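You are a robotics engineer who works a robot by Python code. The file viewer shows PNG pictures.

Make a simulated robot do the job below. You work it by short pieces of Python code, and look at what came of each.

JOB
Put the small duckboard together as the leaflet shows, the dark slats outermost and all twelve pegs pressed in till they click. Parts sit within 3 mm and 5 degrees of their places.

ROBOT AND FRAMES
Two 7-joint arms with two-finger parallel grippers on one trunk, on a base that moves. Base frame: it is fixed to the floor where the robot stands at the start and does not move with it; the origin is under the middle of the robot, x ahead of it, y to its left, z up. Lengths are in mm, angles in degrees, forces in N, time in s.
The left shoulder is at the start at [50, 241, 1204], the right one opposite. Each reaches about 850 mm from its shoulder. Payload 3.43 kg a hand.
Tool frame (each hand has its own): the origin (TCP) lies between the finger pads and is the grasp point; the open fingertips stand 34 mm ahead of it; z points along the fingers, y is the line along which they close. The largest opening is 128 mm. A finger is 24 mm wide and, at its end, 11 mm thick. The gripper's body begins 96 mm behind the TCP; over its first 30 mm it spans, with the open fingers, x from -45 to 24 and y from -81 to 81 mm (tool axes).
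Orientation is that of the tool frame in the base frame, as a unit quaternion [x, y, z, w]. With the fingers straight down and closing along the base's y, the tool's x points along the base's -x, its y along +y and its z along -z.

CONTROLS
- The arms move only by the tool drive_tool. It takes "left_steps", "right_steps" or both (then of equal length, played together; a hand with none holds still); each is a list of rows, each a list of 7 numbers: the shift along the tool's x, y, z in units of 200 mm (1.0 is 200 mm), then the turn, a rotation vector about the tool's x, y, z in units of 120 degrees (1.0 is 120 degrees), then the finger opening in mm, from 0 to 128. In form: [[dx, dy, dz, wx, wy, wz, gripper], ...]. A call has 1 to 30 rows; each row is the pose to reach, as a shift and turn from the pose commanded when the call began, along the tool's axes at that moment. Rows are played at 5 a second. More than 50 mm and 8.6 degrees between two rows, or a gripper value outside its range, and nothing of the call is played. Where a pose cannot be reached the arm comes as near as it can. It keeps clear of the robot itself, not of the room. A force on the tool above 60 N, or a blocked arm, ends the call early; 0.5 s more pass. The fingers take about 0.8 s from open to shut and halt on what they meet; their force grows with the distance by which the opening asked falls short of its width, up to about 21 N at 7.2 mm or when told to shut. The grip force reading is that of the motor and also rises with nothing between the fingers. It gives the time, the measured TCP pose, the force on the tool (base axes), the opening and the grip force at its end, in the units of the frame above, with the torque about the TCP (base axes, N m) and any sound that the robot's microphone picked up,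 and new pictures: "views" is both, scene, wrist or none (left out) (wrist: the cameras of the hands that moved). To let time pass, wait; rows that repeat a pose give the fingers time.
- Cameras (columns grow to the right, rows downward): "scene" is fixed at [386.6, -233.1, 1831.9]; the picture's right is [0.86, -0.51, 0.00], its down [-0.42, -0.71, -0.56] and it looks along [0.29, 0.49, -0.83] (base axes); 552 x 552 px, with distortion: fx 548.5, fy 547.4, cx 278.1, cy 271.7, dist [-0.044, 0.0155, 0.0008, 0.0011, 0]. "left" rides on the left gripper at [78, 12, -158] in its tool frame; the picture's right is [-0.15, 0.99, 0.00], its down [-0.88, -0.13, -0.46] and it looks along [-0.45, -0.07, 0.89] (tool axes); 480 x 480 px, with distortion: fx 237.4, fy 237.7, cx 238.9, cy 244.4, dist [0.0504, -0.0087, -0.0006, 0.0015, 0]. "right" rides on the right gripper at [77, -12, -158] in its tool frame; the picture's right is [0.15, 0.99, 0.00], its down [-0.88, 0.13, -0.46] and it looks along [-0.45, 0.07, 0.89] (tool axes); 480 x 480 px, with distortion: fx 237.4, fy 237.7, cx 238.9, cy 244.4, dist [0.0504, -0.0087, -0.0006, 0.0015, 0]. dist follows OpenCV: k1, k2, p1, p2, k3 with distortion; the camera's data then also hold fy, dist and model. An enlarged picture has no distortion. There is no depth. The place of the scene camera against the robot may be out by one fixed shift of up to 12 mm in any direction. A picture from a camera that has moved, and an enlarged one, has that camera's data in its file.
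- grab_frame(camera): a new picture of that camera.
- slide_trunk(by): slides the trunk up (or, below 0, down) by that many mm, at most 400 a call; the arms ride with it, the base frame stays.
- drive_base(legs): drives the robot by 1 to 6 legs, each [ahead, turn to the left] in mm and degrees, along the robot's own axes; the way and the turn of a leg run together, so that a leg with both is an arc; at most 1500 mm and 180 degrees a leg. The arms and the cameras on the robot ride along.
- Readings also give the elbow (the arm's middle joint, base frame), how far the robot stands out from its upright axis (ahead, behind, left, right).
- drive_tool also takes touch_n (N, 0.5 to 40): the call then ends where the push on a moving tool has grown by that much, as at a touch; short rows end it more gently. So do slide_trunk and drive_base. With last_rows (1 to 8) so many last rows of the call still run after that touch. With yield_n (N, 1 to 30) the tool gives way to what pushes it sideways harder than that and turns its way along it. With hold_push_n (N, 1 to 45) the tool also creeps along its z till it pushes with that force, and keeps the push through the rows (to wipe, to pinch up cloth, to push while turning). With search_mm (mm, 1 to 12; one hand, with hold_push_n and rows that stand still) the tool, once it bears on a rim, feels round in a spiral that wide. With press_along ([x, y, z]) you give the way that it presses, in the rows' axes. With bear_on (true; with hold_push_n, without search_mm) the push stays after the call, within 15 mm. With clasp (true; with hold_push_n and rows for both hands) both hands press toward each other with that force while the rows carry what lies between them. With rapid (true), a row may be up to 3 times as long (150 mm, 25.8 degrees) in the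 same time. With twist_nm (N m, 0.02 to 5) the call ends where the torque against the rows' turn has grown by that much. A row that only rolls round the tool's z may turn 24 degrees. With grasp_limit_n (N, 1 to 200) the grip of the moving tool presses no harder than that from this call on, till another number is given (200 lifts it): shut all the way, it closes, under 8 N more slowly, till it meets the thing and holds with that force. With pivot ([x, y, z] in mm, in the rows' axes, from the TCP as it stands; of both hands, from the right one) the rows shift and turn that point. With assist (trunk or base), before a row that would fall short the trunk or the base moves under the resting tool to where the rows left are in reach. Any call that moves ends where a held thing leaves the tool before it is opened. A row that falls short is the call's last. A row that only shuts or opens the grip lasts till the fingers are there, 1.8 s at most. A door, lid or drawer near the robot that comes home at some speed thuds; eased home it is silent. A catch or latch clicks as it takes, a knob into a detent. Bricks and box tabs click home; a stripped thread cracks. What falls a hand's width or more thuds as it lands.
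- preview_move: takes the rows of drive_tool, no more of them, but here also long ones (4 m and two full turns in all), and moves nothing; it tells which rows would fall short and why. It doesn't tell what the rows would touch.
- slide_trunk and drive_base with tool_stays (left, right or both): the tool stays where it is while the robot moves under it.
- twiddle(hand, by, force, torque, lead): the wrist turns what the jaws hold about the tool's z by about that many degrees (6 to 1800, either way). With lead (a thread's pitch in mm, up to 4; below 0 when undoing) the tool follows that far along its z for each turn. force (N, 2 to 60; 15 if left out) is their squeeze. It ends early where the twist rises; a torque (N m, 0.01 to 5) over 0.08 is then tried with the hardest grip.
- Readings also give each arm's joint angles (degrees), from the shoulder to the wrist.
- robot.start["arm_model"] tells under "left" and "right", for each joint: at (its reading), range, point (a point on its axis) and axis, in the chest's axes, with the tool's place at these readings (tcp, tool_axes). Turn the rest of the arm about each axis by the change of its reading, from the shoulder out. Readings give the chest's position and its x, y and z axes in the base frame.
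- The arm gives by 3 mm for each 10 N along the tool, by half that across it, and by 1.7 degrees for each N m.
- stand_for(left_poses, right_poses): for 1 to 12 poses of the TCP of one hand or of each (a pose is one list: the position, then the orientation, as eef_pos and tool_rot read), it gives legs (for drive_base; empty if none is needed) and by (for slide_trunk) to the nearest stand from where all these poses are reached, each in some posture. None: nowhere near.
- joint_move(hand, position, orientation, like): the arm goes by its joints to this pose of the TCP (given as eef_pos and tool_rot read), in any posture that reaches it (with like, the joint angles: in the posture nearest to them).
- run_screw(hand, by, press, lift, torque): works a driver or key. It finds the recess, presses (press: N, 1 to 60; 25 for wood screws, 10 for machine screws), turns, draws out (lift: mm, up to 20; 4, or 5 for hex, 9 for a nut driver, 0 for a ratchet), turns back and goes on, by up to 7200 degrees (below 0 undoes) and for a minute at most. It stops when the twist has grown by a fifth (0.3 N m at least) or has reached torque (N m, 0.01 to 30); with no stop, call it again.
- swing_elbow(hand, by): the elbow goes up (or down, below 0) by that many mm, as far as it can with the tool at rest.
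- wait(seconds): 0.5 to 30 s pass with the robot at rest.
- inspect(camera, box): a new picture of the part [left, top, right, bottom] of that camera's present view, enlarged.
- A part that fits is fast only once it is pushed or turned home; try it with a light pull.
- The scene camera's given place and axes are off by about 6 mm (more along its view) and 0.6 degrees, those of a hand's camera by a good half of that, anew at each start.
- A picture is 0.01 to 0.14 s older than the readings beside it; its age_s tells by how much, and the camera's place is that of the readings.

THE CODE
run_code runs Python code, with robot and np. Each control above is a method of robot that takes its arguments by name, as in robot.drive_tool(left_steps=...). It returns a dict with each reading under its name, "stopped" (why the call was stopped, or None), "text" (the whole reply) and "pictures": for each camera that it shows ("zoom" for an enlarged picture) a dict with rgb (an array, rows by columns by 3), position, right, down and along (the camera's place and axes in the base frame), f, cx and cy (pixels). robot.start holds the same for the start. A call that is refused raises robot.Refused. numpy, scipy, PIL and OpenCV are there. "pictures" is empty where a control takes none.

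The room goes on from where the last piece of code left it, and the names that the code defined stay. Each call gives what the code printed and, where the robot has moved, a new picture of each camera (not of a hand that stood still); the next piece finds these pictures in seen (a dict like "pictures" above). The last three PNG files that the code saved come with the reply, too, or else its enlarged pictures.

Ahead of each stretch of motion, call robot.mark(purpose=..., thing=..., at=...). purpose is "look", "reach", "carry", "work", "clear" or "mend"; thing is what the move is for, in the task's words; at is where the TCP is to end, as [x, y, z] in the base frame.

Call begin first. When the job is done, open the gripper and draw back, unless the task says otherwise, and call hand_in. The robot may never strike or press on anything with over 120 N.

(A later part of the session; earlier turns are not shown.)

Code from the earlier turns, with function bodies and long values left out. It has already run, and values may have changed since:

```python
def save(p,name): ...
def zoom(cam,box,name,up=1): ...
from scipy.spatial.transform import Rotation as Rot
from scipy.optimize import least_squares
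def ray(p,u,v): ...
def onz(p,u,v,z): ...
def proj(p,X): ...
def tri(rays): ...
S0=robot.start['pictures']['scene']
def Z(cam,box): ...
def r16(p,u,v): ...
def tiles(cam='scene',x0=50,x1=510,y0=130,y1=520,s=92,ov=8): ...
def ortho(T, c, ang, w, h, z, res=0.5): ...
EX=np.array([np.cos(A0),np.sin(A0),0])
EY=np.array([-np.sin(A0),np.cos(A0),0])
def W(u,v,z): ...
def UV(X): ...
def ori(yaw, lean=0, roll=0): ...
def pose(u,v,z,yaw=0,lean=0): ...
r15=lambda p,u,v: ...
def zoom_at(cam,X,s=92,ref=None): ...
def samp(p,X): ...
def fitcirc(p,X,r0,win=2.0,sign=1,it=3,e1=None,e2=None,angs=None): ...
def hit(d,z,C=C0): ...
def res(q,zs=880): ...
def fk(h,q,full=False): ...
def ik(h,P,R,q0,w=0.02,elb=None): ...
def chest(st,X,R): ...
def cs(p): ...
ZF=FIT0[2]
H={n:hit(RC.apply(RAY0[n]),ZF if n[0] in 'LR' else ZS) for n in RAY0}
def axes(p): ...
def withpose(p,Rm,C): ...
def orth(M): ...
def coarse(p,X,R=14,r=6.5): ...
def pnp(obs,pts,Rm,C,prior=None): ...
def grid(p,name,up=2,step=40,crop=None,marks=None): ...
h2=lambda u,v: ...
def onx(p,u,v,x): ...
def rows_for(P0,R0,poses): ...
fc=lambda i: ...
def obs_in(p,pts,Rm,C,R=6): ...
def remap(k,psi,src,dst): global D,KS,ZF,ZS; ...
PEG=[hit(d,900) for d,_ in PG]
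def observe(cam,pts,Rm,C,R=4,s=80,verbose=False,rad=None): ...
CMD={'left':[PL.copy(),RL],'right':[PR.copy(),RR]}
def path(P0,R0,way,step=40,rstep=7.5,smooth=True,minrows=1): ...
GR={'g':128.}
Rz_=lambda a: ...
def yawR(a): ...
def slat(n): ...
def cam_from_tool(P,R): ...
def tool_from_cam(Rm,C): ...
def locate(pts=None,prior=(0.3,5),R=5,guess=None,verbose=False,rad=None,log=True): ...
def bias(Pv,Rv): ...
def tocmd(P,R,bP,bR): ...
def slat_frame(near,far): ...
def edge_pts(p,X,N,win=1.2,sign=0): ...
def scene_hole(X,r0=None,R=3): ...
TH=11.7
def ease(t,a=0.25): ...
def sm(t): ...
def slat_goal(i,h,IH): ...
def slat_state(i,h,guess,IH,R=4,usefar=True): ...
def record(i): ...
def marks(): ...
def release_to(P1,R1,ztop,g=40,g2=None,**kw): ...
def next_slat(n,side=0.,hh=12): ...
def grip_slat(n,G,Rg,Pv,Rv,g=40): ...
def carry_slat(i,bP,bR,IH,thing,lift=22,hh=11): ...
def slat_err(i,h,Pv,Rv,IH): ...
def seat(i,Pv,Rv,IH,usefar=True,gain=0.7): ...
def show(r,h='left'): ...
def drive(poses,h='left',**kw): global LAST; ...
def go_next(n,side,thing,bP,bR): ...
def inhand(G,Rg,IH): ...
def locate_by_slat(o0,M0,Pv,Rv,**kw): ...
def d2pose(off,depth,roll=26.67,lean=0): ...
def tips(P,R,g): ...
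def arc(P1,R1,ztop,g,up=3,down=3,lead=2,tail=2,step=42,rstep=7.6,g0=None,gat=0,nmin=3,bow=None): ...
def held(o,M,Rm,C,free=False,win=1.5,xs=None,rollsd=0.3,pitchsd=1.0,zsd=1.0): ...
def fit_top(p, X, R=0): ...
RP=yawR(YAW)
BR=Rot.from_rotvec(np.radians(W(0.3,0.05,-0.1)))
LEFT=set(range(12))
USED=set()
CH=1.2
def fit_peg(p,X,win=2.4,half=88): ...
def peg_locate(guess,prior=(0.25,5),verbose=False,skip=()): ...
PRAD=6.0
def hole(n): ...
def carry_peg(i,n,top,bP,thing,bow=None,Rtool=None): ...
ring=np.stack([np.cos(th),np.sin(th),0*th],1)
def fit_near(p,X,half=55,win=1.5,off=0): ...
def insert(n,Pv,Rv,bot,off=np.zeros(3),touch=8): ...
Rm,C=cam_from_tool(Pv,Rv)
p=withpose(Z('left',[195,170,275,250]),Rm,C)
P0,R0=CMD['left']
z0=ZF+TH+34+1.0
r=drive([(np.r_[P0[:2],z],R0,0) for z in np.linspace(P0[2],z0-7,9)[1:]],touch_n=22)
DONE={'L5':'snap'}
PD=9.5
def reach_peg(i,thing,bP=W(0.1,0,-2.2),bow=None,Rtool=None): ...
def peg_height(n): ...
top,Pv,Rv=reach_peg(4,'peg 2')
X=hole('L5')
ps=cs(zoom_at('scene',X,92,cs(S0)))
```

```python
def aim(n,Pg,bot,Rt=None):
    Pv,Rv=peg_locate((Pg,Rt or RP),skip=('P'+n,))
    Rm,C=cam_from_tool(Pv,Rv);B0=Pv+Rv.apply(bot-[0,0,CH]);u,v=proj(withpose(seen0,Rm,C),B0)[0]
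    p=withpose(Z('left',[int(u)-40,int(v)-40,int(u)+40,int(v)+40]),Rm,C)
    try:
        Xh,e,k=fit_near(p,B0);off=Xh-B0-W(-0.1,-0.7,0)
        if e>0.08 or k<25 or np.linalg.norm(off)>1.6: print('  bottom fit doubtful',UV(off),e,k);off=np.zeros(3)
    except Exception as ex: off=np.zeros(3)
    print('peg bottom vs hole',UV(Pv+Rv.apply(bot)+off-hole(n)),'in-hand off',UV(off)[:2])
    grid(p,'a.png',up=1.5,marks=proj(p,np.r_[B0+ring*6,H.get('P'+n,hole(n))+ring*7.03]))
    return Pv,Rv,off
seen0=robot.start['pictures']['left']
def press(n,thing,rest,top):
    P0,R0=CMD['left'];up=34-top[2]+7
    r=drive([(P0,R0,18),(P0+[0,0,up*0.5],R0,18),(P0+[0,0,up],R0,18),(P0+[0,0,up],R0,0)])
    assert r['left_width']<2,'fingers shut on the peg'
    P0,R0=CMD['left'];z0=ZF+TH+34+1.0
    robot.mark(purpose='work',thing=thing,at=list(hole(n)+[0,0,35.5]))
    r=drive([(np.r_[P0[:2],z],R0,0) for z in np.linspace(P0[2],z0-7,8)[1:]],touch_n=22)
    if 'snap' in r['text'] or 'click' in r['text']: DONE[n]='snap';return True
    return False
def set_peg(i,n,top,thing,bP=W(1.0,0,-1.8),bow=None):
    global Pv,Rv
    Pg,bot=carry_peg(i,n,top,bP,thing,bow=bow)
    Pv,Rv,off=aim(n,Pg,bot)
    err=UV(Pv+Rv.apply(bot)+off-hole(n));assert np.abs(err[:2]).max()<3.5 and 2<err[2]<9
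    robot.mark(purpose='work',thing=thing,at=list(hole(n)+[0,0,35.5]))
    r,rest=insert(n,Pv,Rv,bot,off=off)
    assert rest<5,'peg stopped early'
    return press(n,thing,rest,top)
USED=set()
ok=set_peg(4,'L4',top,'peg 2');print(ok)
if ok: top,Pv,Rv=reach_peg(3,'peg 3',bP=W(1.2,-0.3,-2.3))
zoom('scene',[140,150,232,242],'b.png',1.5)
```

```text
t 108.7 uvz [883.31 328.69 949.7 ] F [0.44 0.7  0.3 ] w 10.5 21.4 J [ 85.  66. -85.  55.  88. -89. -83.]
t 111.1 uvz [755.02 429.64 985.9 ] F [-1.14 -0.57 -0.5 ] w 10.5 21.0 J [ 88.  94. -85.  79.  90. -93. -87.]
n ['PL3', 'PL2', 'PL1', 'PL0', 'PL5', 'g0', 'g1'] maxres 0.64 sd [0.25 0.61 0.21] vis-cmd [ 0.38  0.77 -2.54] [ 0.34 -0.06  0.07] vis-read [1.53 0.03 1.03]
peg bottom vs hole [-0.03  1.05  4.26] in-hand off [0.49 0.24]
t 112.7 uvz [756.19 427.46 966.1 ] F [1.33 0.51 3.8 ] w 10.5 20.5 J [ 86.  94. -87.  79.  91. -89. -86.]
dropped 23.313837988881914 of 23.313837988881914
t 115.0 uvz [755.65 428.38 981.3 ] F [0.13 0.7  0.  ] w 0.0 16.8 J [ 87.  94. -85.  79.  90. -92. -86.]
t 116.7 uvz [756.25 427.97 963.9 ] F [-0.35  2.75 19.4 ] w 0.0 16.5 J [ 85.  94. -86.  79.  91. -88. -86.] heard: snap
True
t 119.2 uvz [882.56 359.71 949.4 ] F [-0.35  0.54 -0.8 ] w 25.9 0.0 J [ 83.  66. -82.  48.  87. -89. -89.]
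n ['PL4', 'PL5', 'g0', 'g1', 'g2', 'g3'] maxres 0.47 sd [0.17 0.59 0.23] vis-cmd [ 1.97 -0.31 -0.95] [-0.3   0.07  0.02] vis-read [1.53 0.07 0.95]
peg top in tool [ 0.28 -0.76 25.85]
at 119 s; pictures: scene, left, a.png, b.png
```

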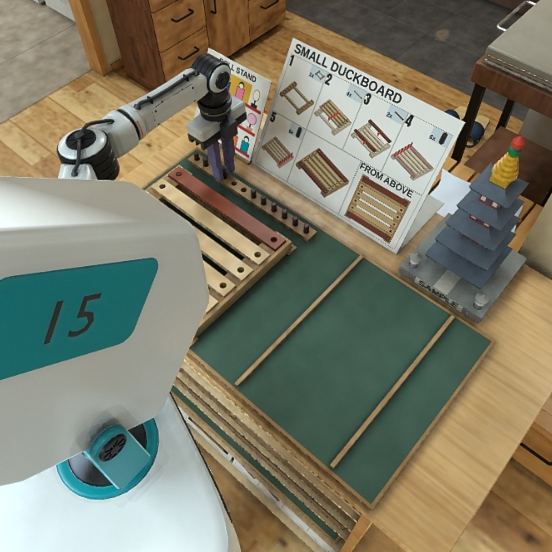

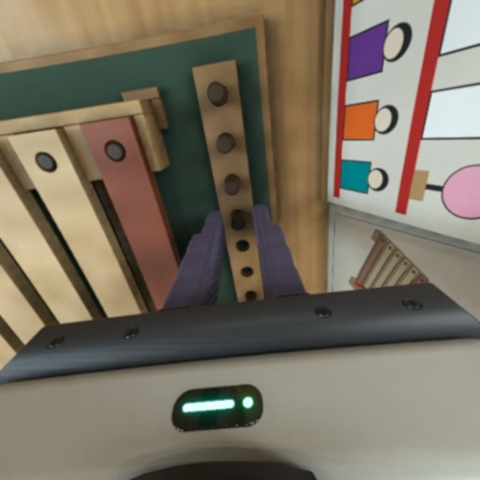

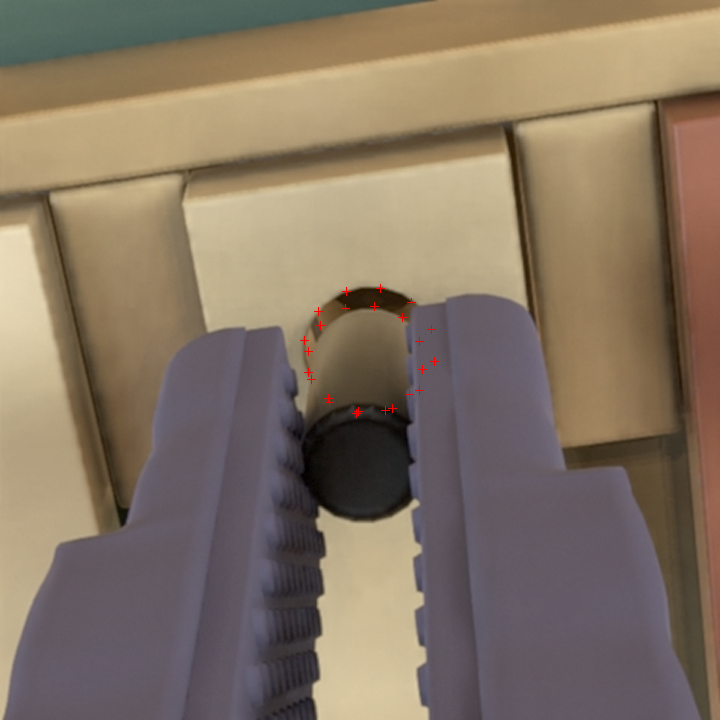

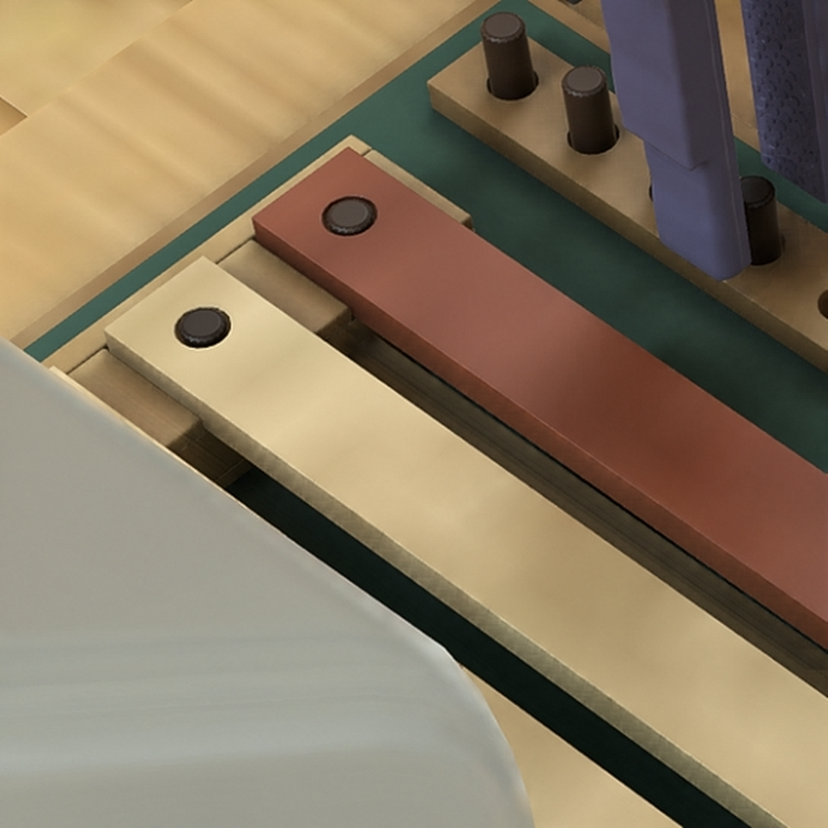

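```python
record(5);record(4)
ok=set_peg(3,'L3',top,'peg 3',bP=W(0.7,0.4,-2.0));print(ok)
if ok:
    top,Pv,Rv=reach_peg(2,'peg 4',bP=W(1.6,-0.3,-2.0))
    ok=set_peg(2,'L2',top,'peg 4',bP=W(0.7,0.4,-2.0));print(ok)
if ok: top,Pv,Rv=reach_peg(1,'peg 5',bP=W(1.6,-0.3,-2.0))
zoom('left',[20,130,280,390],'b.png',1.5)
```

```text
slat 5 L [0.06 0.41] 7.08 0.05 True
slat 5 R [-0.04  0.31] 7.13 0.05 True
slat 4 L [-0.58 -0.34] 7.09 0.05 True
slat 4 R [-0.58 -0.4 ] 7.07 0.05 True
t 119.8 uvz [881.23 360.15 950.4 ] F [0.85 0.03 0.2 ] w 10.6 20.9 J [ 83.  66. -82.  49.  87. -89. -89.]
t 122.2 uvz [707.27 428.67 990.4 ] F [-0.06 -0.51  0.  ] w 10.8 21.1 J [ 87. 103. -83.  90.  91. -94. -84.]
n ['PL4', 'PL2', 'PL1', 'PL0', 'PL5', 'g1'] maxres 0.55 sd [0.31 0.94 0.34] vis-cmd [ 0.46 -0.38 -1.18] [ 0.56 -0.06 -0.02] vis-read [-0.28  0.1  -0.32]
peg bottom vs hole [ 0.22 -0.47  5.82] in-hand off [0.36 0.06]
t 123.9 uvz [706.32 429.93 964.3 ] F [-0.47 -0.16  3.7 ] w 10.8 20.9 J [ 85. 103. -86.  90.  92. -88. -85.]
dropped 26.416739202136 of 26.416739202136
t 125.8 uvz [707.74 430.09 979.1 ] F [0.38 0.19 0.7 ] w 0.1 16.1 J [ 85. 103. -84.  90.  91. -91. -85.]
t 127.5 uvz [705.94 429.43 965.7 ] F [-0.16  0.47 19.6 ] w 0.1 16.7 J [ 84. 103. -86.  90.  92. -87. -85.] heard: snap
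True
t 130.1 uvz [881.21 391.46 951.1 ] F [-0.41  0.03  0.9 ] w 26.1 0.1 J [ 84.  65. -83.  42.  88. -89. -95.]
n ['PL4', 'PL3', 'PL5', 'g0', 'g1', 'g2'] maxres 0.15 sd [0.18 0.58 0.24] vis-cmd [-0.58  0.23 -0.22] [-0.11 -0.15  0.13] vis-read [ 0.16 -0.15 -0.32]
peg top in tool [-0.33  2.09 26.29]
t 130.9 uvz [883.62 391.08 950.2 ] F [-0.13  0.25  0.4 ] w 10.9 21.8 J [ 84.  64. -83.  40.  88. -89. -96.]
t 133.6 uvz [655.75 429.68 989.6 ] F [-0.73 -0.29 -0.9 ] w 10.9 21.1 J [ 83. 112. -81. 100.  93. -92. -84.]
n ['PL4', 'PL3', 'PL1', 'PL0', 'PL5'] maxres 0.50 sd [0.4  0.9  0.34] vis-cmd [-0.39  0.39 -1.77] [ 0.26 -0.11  0.03] vis-read [0.71 1.2  0.33]
peg bottom vs hole [-1.37 -0.04  5.23] in-hand off [-0.44  0.02]
t 135.2 uvz [658.76 430.47 965.9 ] F [-0.73  0.66  4.4 ] w 10.8 21.3 J [ 82. 112. -85. 100.  93. -87. -84.]
dropped 26.303273448364052 of 26.303273448364052
t 137.5 uvz [658.16 430.57 979.5 ] F [ 0.19 -0.7  -0.3 ] w 0.0 16.4 J [ 82. 112. -83. 100.  93. -89. -84.]
t 139.2 uvz [657.21 429.62 963.7 ] F [-3.19 -1.05 20.6 ] w 0.0 16.9 J [ 81. 112. -85. 100.  93. -86. -84.] heard: snap
True
t 142.2 uvz [884.48 422.51 949.6 ] F [-0.32 -0.63 -0.7 ] w 26.2 0.0 J [  82.   62.  -75.   30.   82.  -90. -104.]
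n ['PL4', 'PL3', 'PL5', 'g0', 'g1'] maxres 0.08 sd [0.26 0.66 0.36] vis-cmd [ 1.67  0.16 -0.23] [ 0.22 -0.39  0.27] vis-read [-0.58 -0.13  1.17]
peg top in tool [-0.43 -0.28 26.27]
at 142 s; pictures: scene, left, a.png, b.png
```

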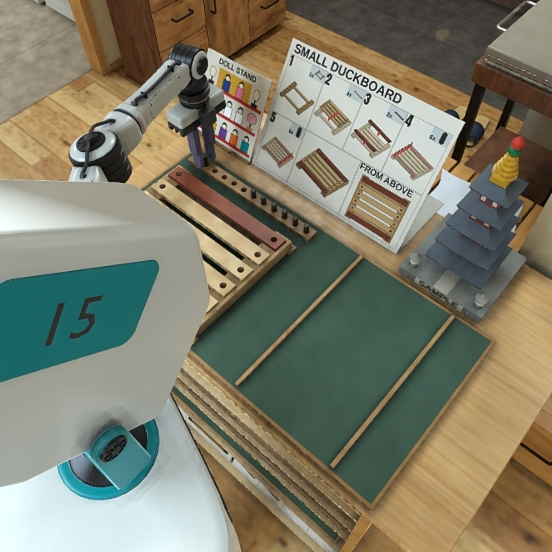

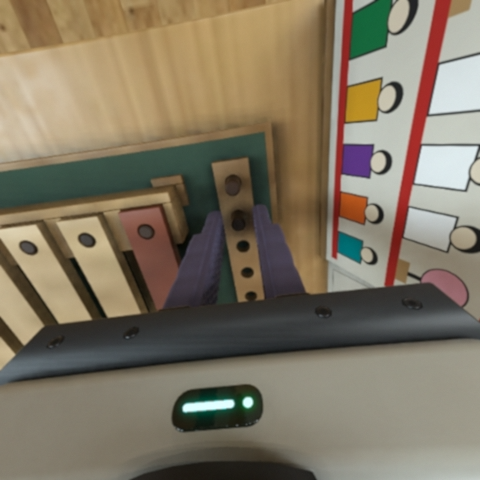

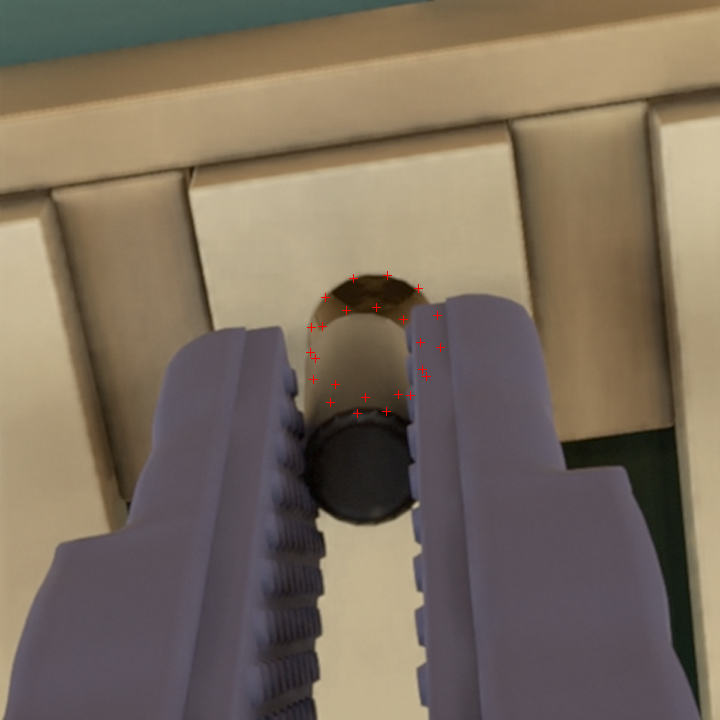

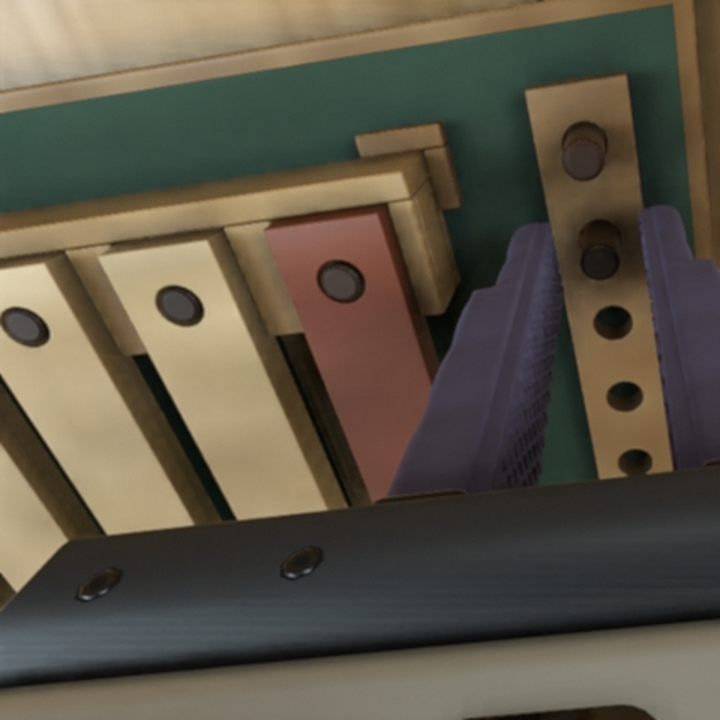

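```python
ok=set_peg(1,'L1',top,'peg 5',bP=W(0.1,0.3,-1.7));print(ok)
if ok:
    RT=Rot.from_rotvec(-EY*np.radians(5))*RP;print('tool z',UV(RT.apply([0,0,1])))
    piv=PEG[0]-[0,0,25];Pg=piv-RT.apply([0,0,34-PD+25]);P1,R1=tocmd(Pg,RT,W(1.2,0,-0.8),BR)
    poses=arc(P1,R1,984,26,g0=0,gat=1,up=3,down=4,lead=2,tail=3,nmin=3)
    t=robot.preview_move(left_steps=rows_for(*CMD['left'],poses))['text'];assert t.startswith('every'),t
    robot.mark(purpose='reach',thing='peg 6',at=list(Pg))
    r=drive(poses)
    Pv,Rv=peg_locate((Pg,RT));top=Rv.inv().apply(piv-Pv)-[0,0,25];print('peg top in tool once aligned',top)
zoom('left',[20,130,280,390],'b.png',1.5)
```

```text
t 143.0 uvz [882.75 420.46 949.6 ] F [ 0.06 -0.76  0.  ] w 10.7 20.7 J [  82.   62.  -75.   31.   82.  -90. -103.]
t 146.1 uvz [607.78 429.3  989.5 ] F [ 0.19  0.57 -1.1 ] w 10.9 20.9 J [ 86. 122. -84. 109.  93. -91. -84.]
n ['PL4', 'PL3', 'PL2', 'PL0', 'PL5'] maxres 0.16 sd [0.36 0.91 0.35] vis-cmd [ 0.2  -0.77 -2.61] [ 0.26 -0.28  0.12] vis-read [-0.37  0.75 -0.74]
peg bottom vs hole [ 0.69 -0.73  4.09] in-hand off [0.27 0.38]
t 147.7 uvz [606.61 430.22 966.4 ] F [-0.19  0.06  4.1 ] w 10.9 20.6 J [ 85. 122. -88. 109.  92. -87. -84.]
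dropped 25.084360123930765 of 25.084360123930765
t 150.2 uvz [606.77 432.91 977.7 ] F [ 0.03 -0.54  0.4 ] w 0.1 16.6 J [ 85. 122. -86. 109.  93. -89. -85.]
t 151.9 uvz [606.99 431.36 963.1 ] F [-0.35  1.17 20.1 ] w 0.1 15.7 J [ 85. 122. -89. 109.  92. -85. -85.] heard: snap
True
tool z [ 0.09  0.   -1.  ]
t 155.0 uvz [878.08 452.68 948.  ] F [-0.48  1.11 -0.1 ] w 26.1 0.0 J [  81.   68.  -78.   34.   86.  -85. -106.]
n ['PL4', 'PL3', 'PL5', 'g0'] maxres 0.11 sd [0.37 0.75 0.49] vis-cmd [-0.69  0.36  1.12] [ 0.45 -0.08  0.27] vis-read [-0.18  0.66  2.73]
peg top in tool once aligned [-0.52  1.6  26.58]
at 155 s; pictures: scene, left, a.png, b.png
```

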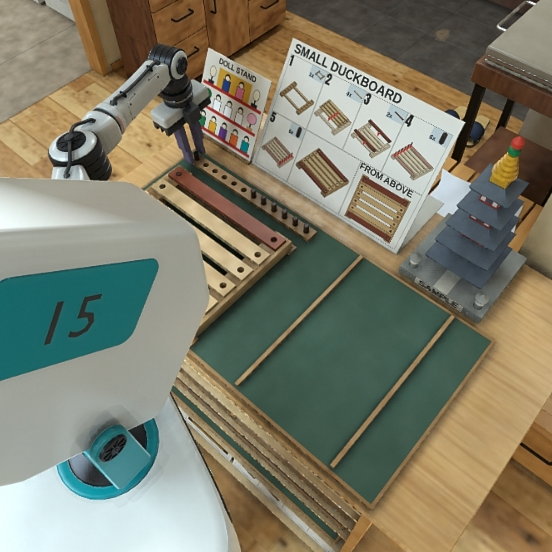

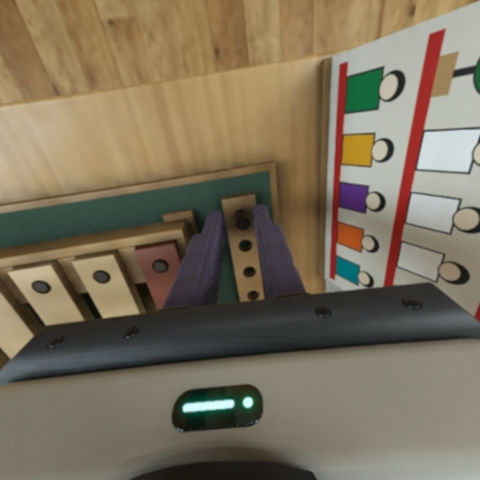

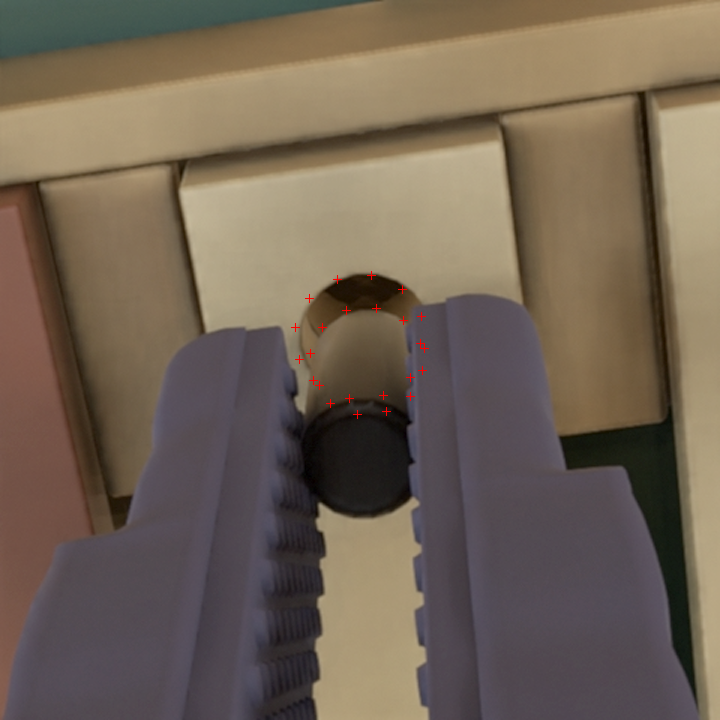

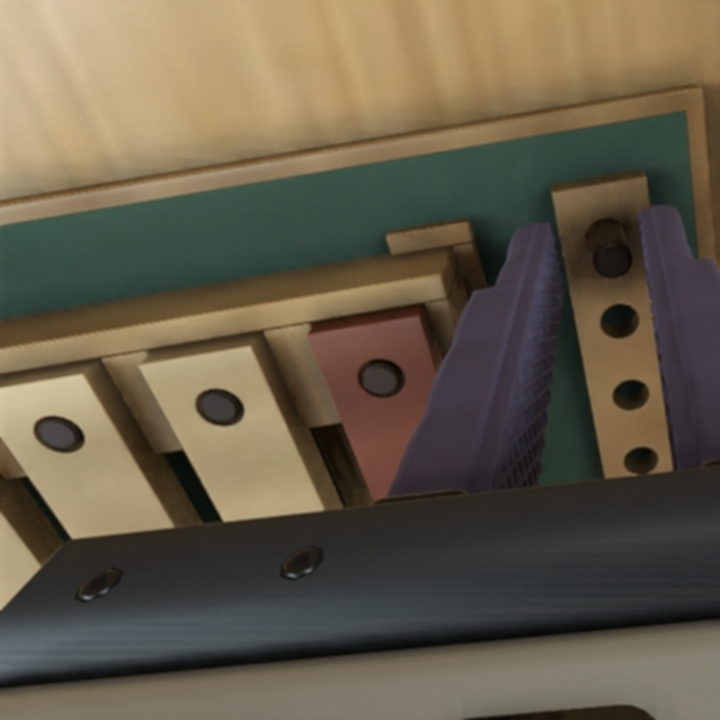

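```python
def fit_arc(p,X,r,half=50,win=1.3):
    X=np.array(X,float);d=p['position']-X;az=np.arctan2(d@EY,d@EX)
    for wn in (win,0.6):
        th=az+np.radians(np.arange(-half,half+1,3));N=np.cos(th)[:,None]*EX+np.sin(th)[:,None]*EY
        Y,ok=edge_pts(p,X+N*r,N,wn)
        s_=least_squares(lambda q:np.linalg.norm(Y-(X+EX*q[0]+EY*q[1]),axis=1)-r,[0,0],loss='cauchy',f_scale=0.1);X=X+EX*s_.x[0]+EY*s_.x[1]
    return X,np.median(np.abs(s_.fun)),len(Y)
def aim(n,Pg,bot,Rt=None):
    Pv,Rv=peg_locate((Pg,Rt or RP),skip=('P'+n,))
    Rm,C=cam_from_tool(Pv,Rv);B0=Pv+Rv.apply(bot-[0,0,CH]);u,v=proj(withpose(seen0,Rm,C),B0)[0]
    p=withpose(Z('left',[int(u)-40,int(v)-40,int(u)+40,int(v)+40]),Rm,C)
    try:
        Xh,e,k=fit_near(p,B0);off=Xh-B0-W(-0.1,-0.7,0)
        if e>0.08 or k<25 or np.linalg.norm(off)>1.8: print('  bottom fit doubtful',UV(off),e,k);off=np.zeros(3)
    except Exception as ex: off=np.zeros(3)
    Xs=H.get('P'+n,hole(n));dh=np.zeros(3)
    try:
        Xm,e,k=fit_arc(p,Xs,7.0);print('  hole rim',UV(Xm-Xs)[:2],round(e,3),k)
        if e<0.06 and k>=22 and np.linalg.norm(Xm-Xs)<1.3: dh=(Xm-Xs)*0.7
    except Exception as ex: pass
    print('peg bottom vs hole',UV(Pv+Rv.apply(bot)+off-dh-hole(n)),'in-hand off',UV(off)[:2])
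    grid(p,'a.png',up=1.5,marks=proj(p,np.r_[B0+ring*6,Xs+dh+ring*7.03]))
    return Pv,Rv,off-dh
ok=set_peg(0,'L0',top,'peg 6',bP=W(0.1,0,-2.2));print(ok,DONE)
zoom('left',[200,140,460,400],'b.png',1.5)
```

```text
t 155.8 uvz [878.77 452.87 948.5 ] F [-0.41  0.66  0.6 ] w 10.7 20.9 J [  81.   67.  -78.   33.   86.  -85. -106.]
t 159.1 uvz [556.01 432.4  990.6 ] F [-1.01  0.13  0.  ] w 10.7 21.4 J [ 89. 131. -86. 116.  92. -93. -87.]
n ['PL4', 'PL3', 'PL2', 'PL1'] maxres 0.32 sd [0.45 0.96 0.55] vis-cmd [-0.26  0.29  1.63] [0.28 0.29 0.21] vis-read [ 0.93 -0.08  3.21]
  hole rim [-1.19 -0.81] 0.023 34
peg bottom vs hole [-0.84 -0.15  8.83] in-hand off [-0.24 -0.42]
t 160.8 uvz [557.94 431.86 963.  ] F [-1.33  0.13  6.8 ] w 10.7 21.4 J [ 90. 131. -91. 116.  90. -88. -87.]
dropped 30.164411912144715 of 30.164411912144715
t 163.5 uvz [558.64 430.79 974.6 ] F [-0.38  0.76 -0.2 ] w 0.0 16.1 J [ 89. 131. -89. 116.  91. -90. -87.]
t 165.7 uvz [557.72 431.2  964.8 ] F [0.63 0.   4.1 ] w 0.0 16.5 J [ 89. 131. -90. 116.  90. -88. -87.] heard: snap stopped in row 7 (left hand): the force on the tool changed by as much as was asked; the commanded pose now lies on the row's line, as far along as the tool got
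True {'L5': 'snap', 'L4': 'snap', 'L3': 'snap', 'L2': 'snap', 'L1': 'snap', 'L0': 'snap'}
at 166 s; pictures: scene, left, a.png, b.png
```

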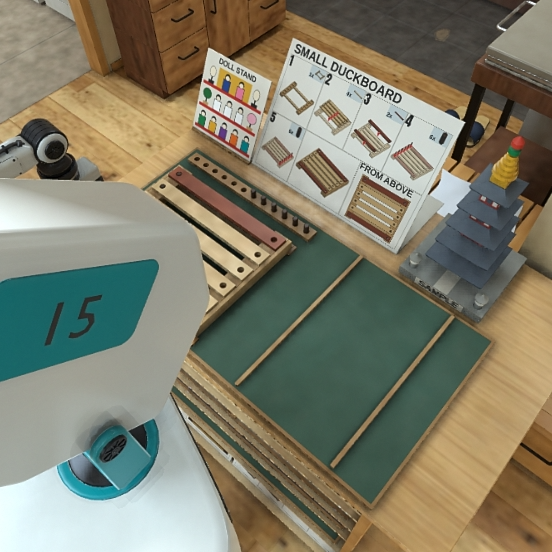

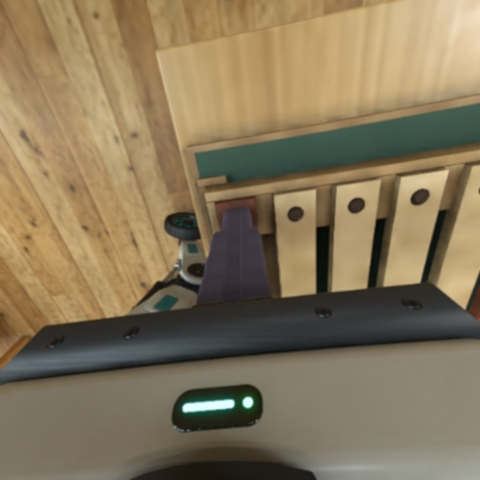

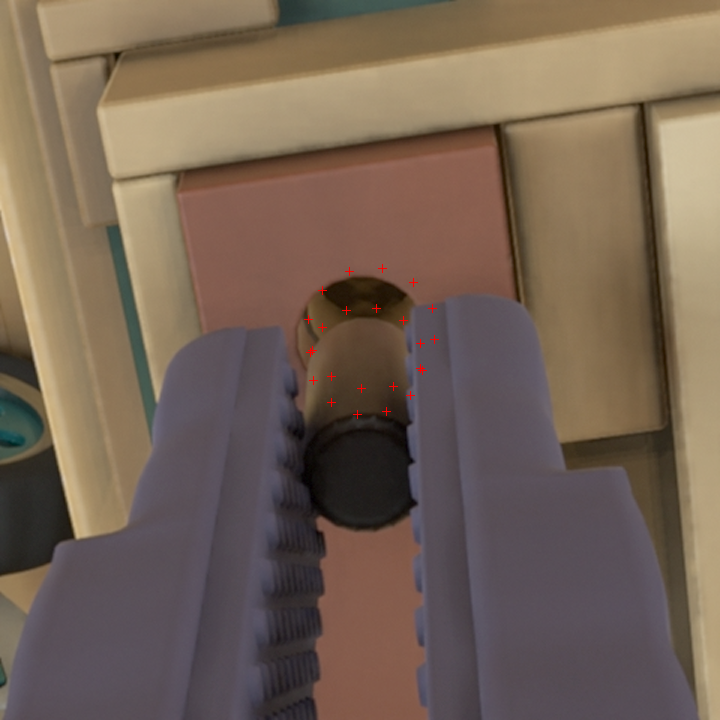

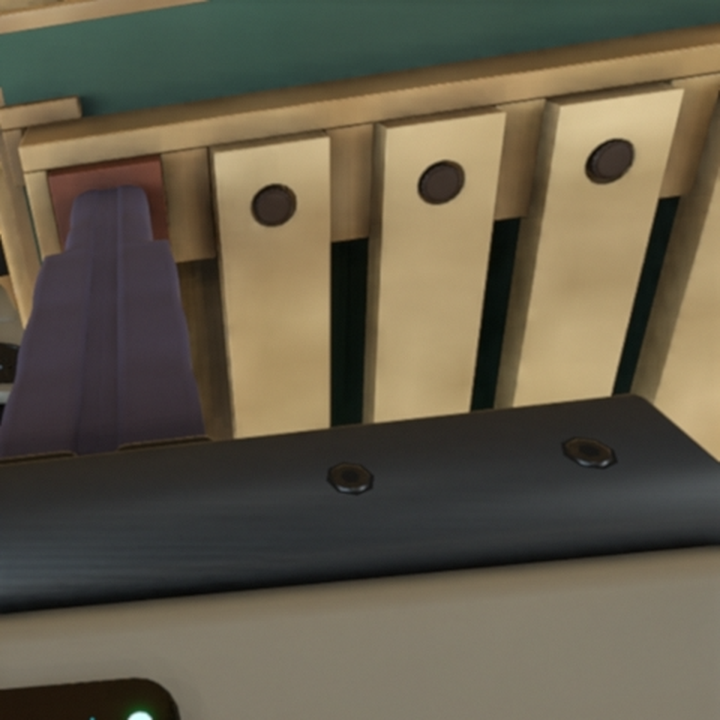

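```python
P0,R0=CMD['left']
robot.mark(purpose='clear',thing='peg 6',at=[float(P0[0]),float(P0[1]),990.])
r=drive([(P0+[0,0,9],R0,0),(P0+[0,0,20],R0,26),(np.r_[P0[:2],990],R0,26)]);before=r
robot.mark(purpose='reach',thing='pegs for the right side',at=[float(P0[0]-45),float(P0[1]),990.])
r=robot.drive_base(legs=[[-45,0]]);LAST=r;show(r);print(before['robot x, y, heading'],r['robot x, y, heading'],before['chest position'],r['chest position'],before['left_eef_pos'],r['left_eef_pos'],before['chest axes'][0],r['chest axes'][0],before['left_tool_rot'],r['left_tool_rot'])
for i in range(6): record(i)
zoom('scene',[165,235,295,365],'a.png',1.5);zoom('left',[200,140,460,400],'b.png',1.5)
```

```text
t 166.7 uvz [559.18 431.45 987.6 ] F [-0.35 -0.1   0.3 ] w 25.9 0.0 J [ 88. 131. -86. 116.  92. -91. -87.]
t 167.8 uvz [516.29 445.09 988.4 ] F [ 0.13 -0.89  0.2 ] w 25.9 0.1 J [ 88. 131. -86. 116.  93. -92. -87.]
[244.2, -0.4, -0.4] [202.0, 0.8, -0.5] [245.5, 0.2, 1204.9] [199.8, -1.2, 1204.7] [394.4, 585.9, 987.6] [349.4, 585.3, 988.4] [1.0, -0.003, 0.0] [1.0, -0.003, 0.0006] [0.586, 0.81, 0.002, 0.001] [0.586, 0.81, 0.002, 0.001]
slat 0 L [ 2.98 -0.09] 7.62 0.29 False
slat 0 R [0.03 0.55] 7.08 0.05 True
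slat 1 L [0.52 0.52] 7.11 0.05 True
slat 1 R [0.57 0.48] 7.07 0.05 True
slat 2 L [0.73 0.6 ] 7.09 0.05 True
slat 2 R [-0.33  0.34] 7.07 0.04 True
slat 3 L [-0.22 -0.09] 7.1 0.05 True
slat 3 R [-0.4 -0.3] 7.07 0.05 True
slat 4 L [-0.21 -0.4 ] 7.11 0.05 True
slat 4 R [-0.51 -0.45] 7.08 0.04 True
slat 5 L [0.35 0.31] 7.09 0.05 True
slat 5 R [0.04 0.23] 7.12 0.05 True
at 168 s; pictures: scene, right, left, a.png, b.png
```

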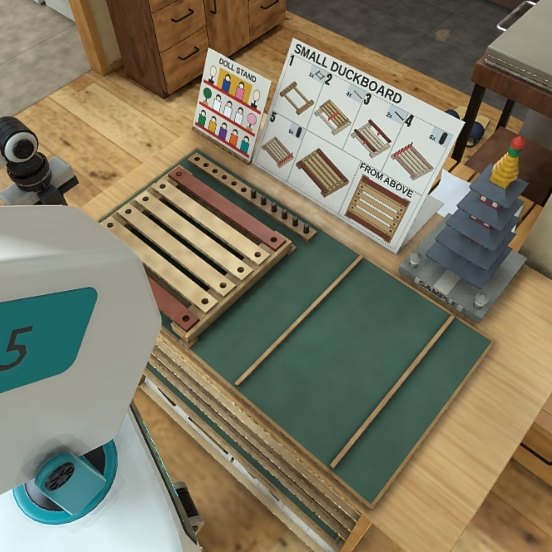

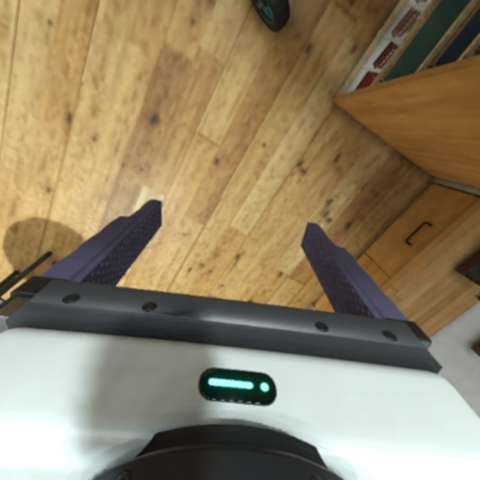

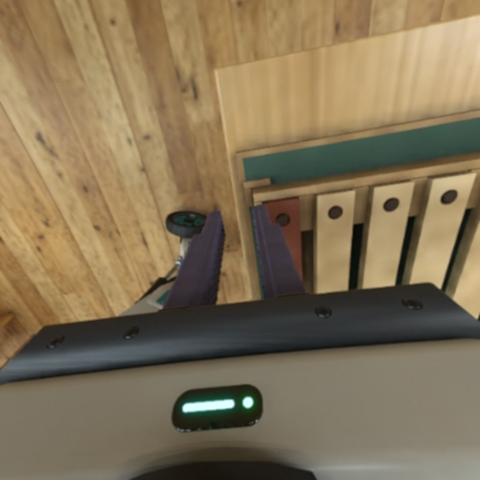

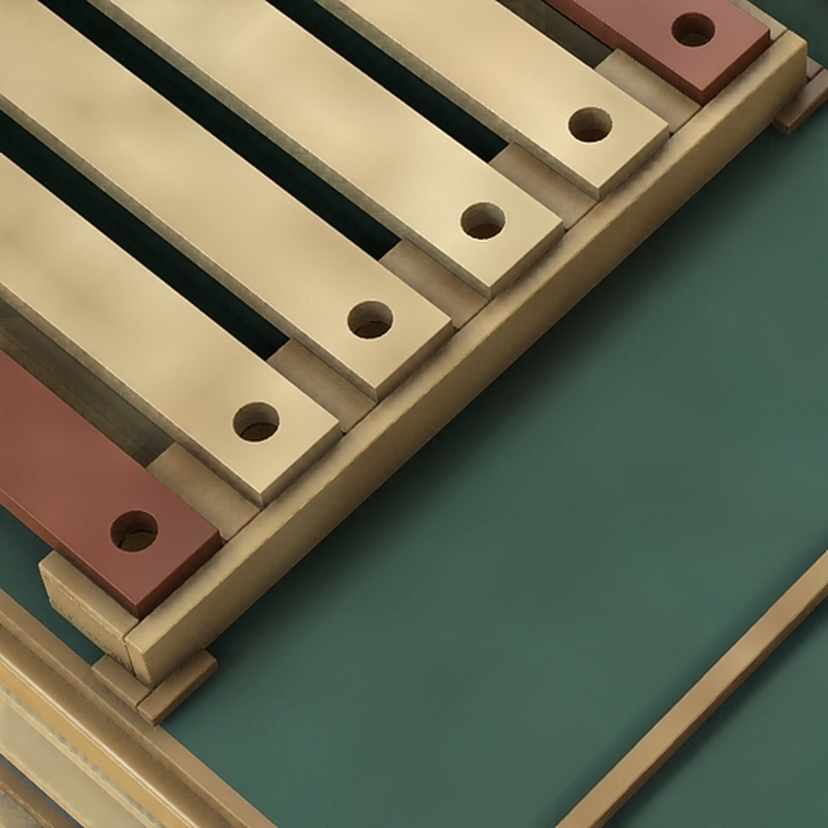

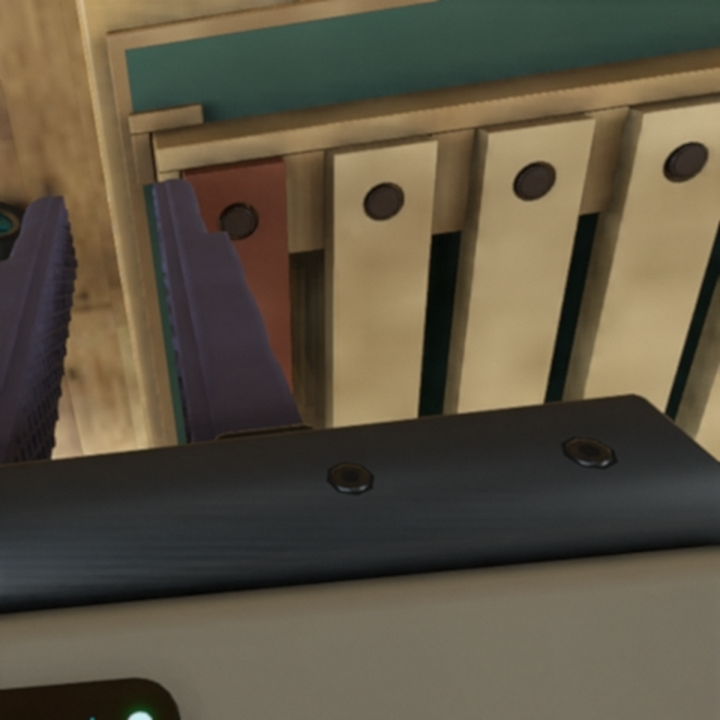

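```python
CMD['left'][0]=CMD['left'][0]+[-44.8,-0.3,0];CMD['right'][0]=CMD['right'][0]+[-44.8,-0.3,0]
def peg_locate(guess,verbose=False,skip=(),prior=None):
    R0,C0_=cam_from_tool(*guess)
    base=withpose(robot.grab_frame(camera='left')['pictures']['left'],R0,C0_)
    pts={n:X for n,X in H.items() if n[0]=='P' and n not in USED and n not in skip}
    pts={n:X for n,X in pts.items() if proj(base,X)[0][1]<295}
    obs,b=observe('left',pts,R0,C0_,R=4,verbose=verbose)
    for i in sorted(LEFT):
        u,v=proj(base,PEG[i])[0]
        if not(15<u<465 and 15<v<275) or i in skip: continue
        p=withpose(zoom_at('left',PEG[i],80,base),R0,C0_)
        try: X,rr,e=fit_peg(p,PEG[i],win=3.0)
        except Exception: continue
        ok=abs(rr-PRAD)<0.3 and e<0.09
        if ok: d=R0.T@(X-C0_);obs['g%d'%i]=d/np.linalg.norm(d);pts['g%d'%i]=PEG[i]-[0,0,CH]
    Pr=np.array(LAST['left_eef_pos'])+W(0.5,0.2,0.2);Rr=BR*CMD['left'][1]
    def rs(x):
        Rm,C=cam_from_tool(Pr+x[3:],Rot.from_rotvec(x[:3])*Rr);e=[]
        for n,d in obs.items():
            w=Rm.T@(pts[n]-C);e+=list((w[:2]/w[2]-d[:2]/d[2])*237/(0.1 if n[0]=='g' else 0.2))
        return np.r_[e,np.degrees(x[:3])/0.25,x[3:]/1.0]
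    s_=least_squares(rs,np.zeros(6),x_scale=[.01]*3+[1]*3,loss='soft_l1',f_scale=1.5)
    P,Rt=Pr+s_.x[3:],Rot.from_rotvec(s_.x[:3])*Rr
    print('n',list(obs),'maxres %.1f sd'%np.abs(s_.fun).max(),'vis-cmd',UV(P-CMD['left'][0]),UV(np.degrees((Rt*CMD['left'][1].inv()).as_rotvec())),'vis-read',UV(P-np.array(LAST['left_eef_pos'])))
    return P,Rt
def reach_peg(i,thing,bP=W(0.1,0,-2.2),bow=None,Rtool=None,up=3,lead=2):
    Rt=Rtool or RP
    Pg=PEG[i]-Rt.apply([0,0,34-PD]);P1,R1=tocmd(Pg,Rt,bP,BR)
    poses=arc(P1,R1,984,26,g0=GR['g'],gat=1,up=up,down=4,lead=lead,tail=3,nmin=3,bow=bow)
    t=robot.preview_move(left_steps=rows_for(*CMD['left'],poses))['text'];assert t.startswith('every'),t
    robot.mark(purpose='reach',thing=thing,at=list(Pg))
    r=drive(poses);assert not r['stopped']
    Pv,Rv=peg_locate((Pg,Rt));top=Rv.inv().apply(PEG[i]-Pv);print('peg top in tool',top)
    return top,Pv,Rv
H.pop('PL0',None)
top,Pv,Rv=reach_peg(11,'peg 7',bP=W(0.6,0,-1.2),up=8,lead=0)
zoom('left',[195,180,275,260],'b.png',1.5)
```

```text
t 172.0 uvz [881.54 112.39 948.7 ] F [-0.73  0.98 -0.8 ] w 25.9 0.1 J [ 86.  40. -85.  51.  86. -89. -60.]
n ['PR4', 'PR3', 'PR5', 'g7', 'g8', 'g9', 'g10', 'g11'] maxres 1.9 sd vis-cmd [ 0.06  1.23 -1.72] [-0.22 -0.04  0.14] vis-read [-0.91  0.59 -0.22]
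peg top in tool [-1.01  0.51 23.99]
at 172 s; pictures: scene, left, b.png
```

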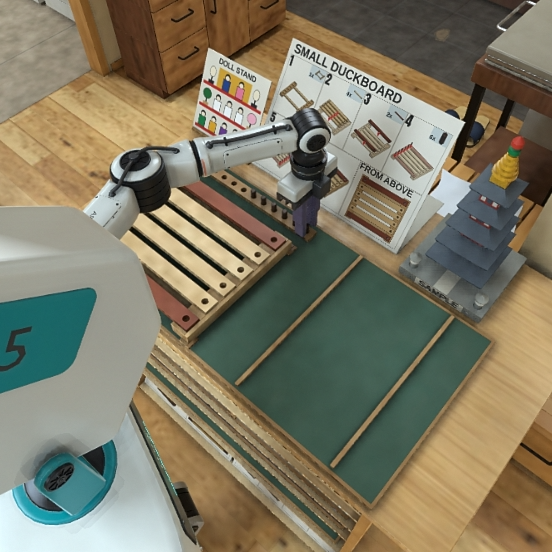

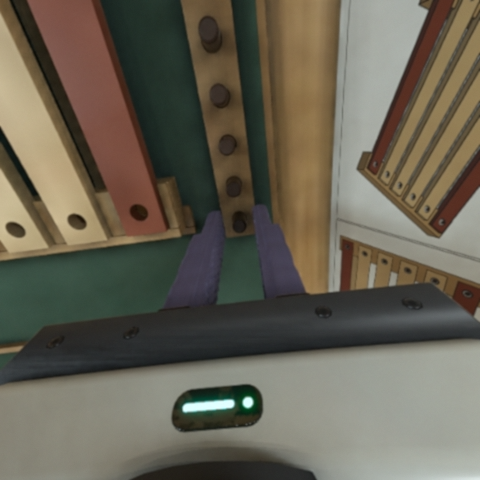

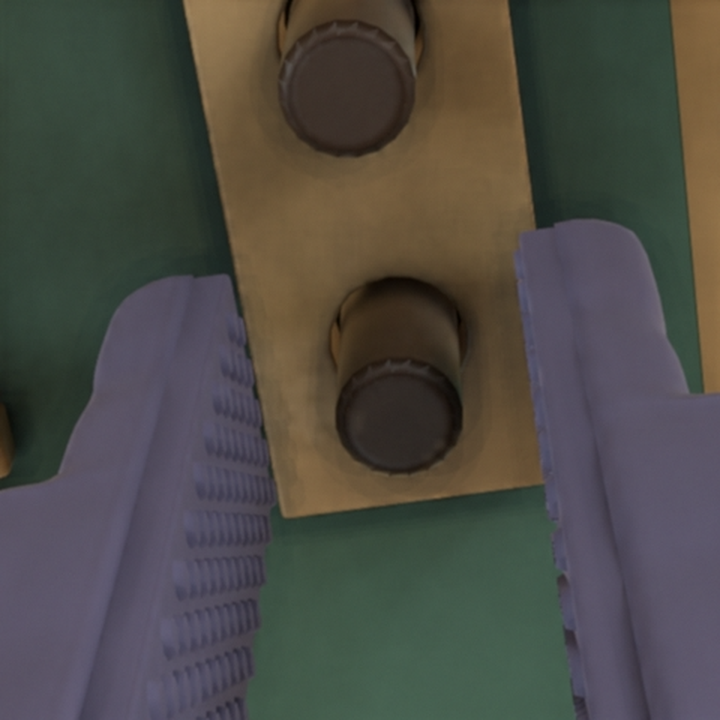

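```python
BR=Rot.from_rotvec(np.radians(W(0.1,0.0,0.05)))
ok=set_peg(11,'R5',top,'peg 7',bP=W(0,0.8,-1.7));print(ok)
if ok:
    top,Pv,Rv=reach_peg(10,'peg 8',bP=W(0.3,0.8,-1.7));record(5)
    ok=set_peg(10,'R4',top,'peg 8',bP=W(0,0.8,-1.7));print(ok)
if ok: top,Pv,Rv=reach_peg(9,'peg 9',bP=W(0.3,0.8,-1.7));record(4)
zoom('scene',[195,205,305,315],'b.png',1.5)
```

```text
t 172.7 uvz [882.08 113.68 948.3 ] F [ 0.79  0.16 -0.6 ] w 10.6 20.7 J [ 86.  40. -85.  51.  86. -89. -61.]
t 174.7 uvz [806.83 140.61 986.9 ] F [ 0.28  0.54 -0.7 ] w 10.6 21.0 J [ 87.  57. -82.  80.  87. -94. -48.]
n ['PR4', 'PR3', 'PR2', 'PR1', 'g7', 'g8', 'g9', 'g10'] maxres 1.7 sd vis-cmd [ 0.67  2.22 -1.69] [ 0.02 -0.06  0.22] vis-read [-1.2  -0.99  0.51]
  hole rim [0.34 0.08] 0.029 33
peg bottom vs hole [0.18 0.69 5.01] in-hand off [-0.32 -0.6 ]
t 176.2 uvz [804.78 137.92 964.8 ] F [-0.63  0.95  3.3 ] w 10.6 20.8 J [ 84.  56. -83.  80.  86. -92. -48.]
dropped 23.802223629198807 of 23.802223629198807
t 178.5 uvz [806.08 136.12 980.8 ] F [ 0.16 -0.47 -0.2 ] w 0.0 16.4 J [ 86.  56. -82.  80.  87. -94. -48.]
t 180.2 uvz [806.45 138.21 965.  ] F [-0.45  4.05 17.4 ] w 0.0 16.8 J [ 86.  57. -85.  81.  87. -91. -48.] heard: snap
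True
t 182.1 uvz [882.6  143.44 948.3 ] F [-0.98 -0.41  1.  ] w 25.9 0.0 J [ 85.  43. -83.  51.  85. -90. -64.]
n ['PR4', 'PR3', 'PR5', 'g6', 'g7', 'g8', 'g9', 'g10'] maxres 4.5 sd vis-cmd [ 1.    1.37 -1.05] [-0.02 -0.07 -0.17] vis-read [-0.49 -0.09  1.35]
peg top in tool [-0.53 -0.72 25.15]
slat 5 L [ 0.32 -3.32] 6.84 0.41 False
slat 5 R [0.85 0.18] 7.18 0.05 True
t 182.9 uvz [882.6  143.44 948.5 ] F [ 0.35  0.73 -0.1 ] w 10.8 20.7 J [ 85.  43. -83.  51.  85. -90. -64.]
t 184.9 uvz [753.99 137.01 986.9 ] F [1.08 0.06 0.  ] w 10.6 20.4 J [ 88.  64. -84.  96.  89. -94. -40.]
n ['PR3', 'PR2', 'PR5', 'PR0', 'PR1', 'g7', 'g8', 'g9'] maxres 2.5 sd vis-cmd [-1.13  1.32 -1.8 ] [-0.02 -0.22 -0.15] vis-read [-0.41  1.3   1.56]
  hole rim [0.38 0.16] 0.027 33
peg bottom vs hole [-1.66  0.21  4.9 ] in-hand off [-0.48 -0.08]
t 186.5 uvz [756.27 137.51 966.6 ] F [-3.57  0.98  4.1 ] w 10.7 21.2 J [ 85.  63. -84.  94.  88. -92. -41.]
dropped 24.79751531256761 of 24.79751531256761
t 189.1 uvz [757.47 137.96 979.5 ] F [-1.01 -0.51  1.  ] w 0.1 16.3 J [ 87.  63. -83.  95.  88. -94. -41.]
t 190.8 uvz [756.05 138.12 962.9 ] F [-2.63  2.88 19.4 ] w 0.1 16.8 J [ 84.  63. -84.  95.  87. -91. -41.] heard: snap
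True
t 193.3 uvz [883.4  174.37 951.2 ] F [-0.38  0.13  0.8 ] w 26.0 0.1 J [ 86.  46. -84.  50.  86. -90. -67.]
n ['PR4', 'PR3', 'PR5', 'g6', 'g7', 'g8', 'g9'] maxres 5.7 sd vis-cmd [ 1.34  1.03 -1.27] [ 0.13  0.01 -0.14] vis-read [-0.64 -0.23 -1.77]
peg top in tool [-0.25 -1.03 24.93]
slat 4 L [ 0.87 -0.29] 7.09 0.05 True
slat 4 R [ 0.97 -0.33] 7.12 0.05 True
at 193 s; pictures: scene, left, a.png, b.png
```

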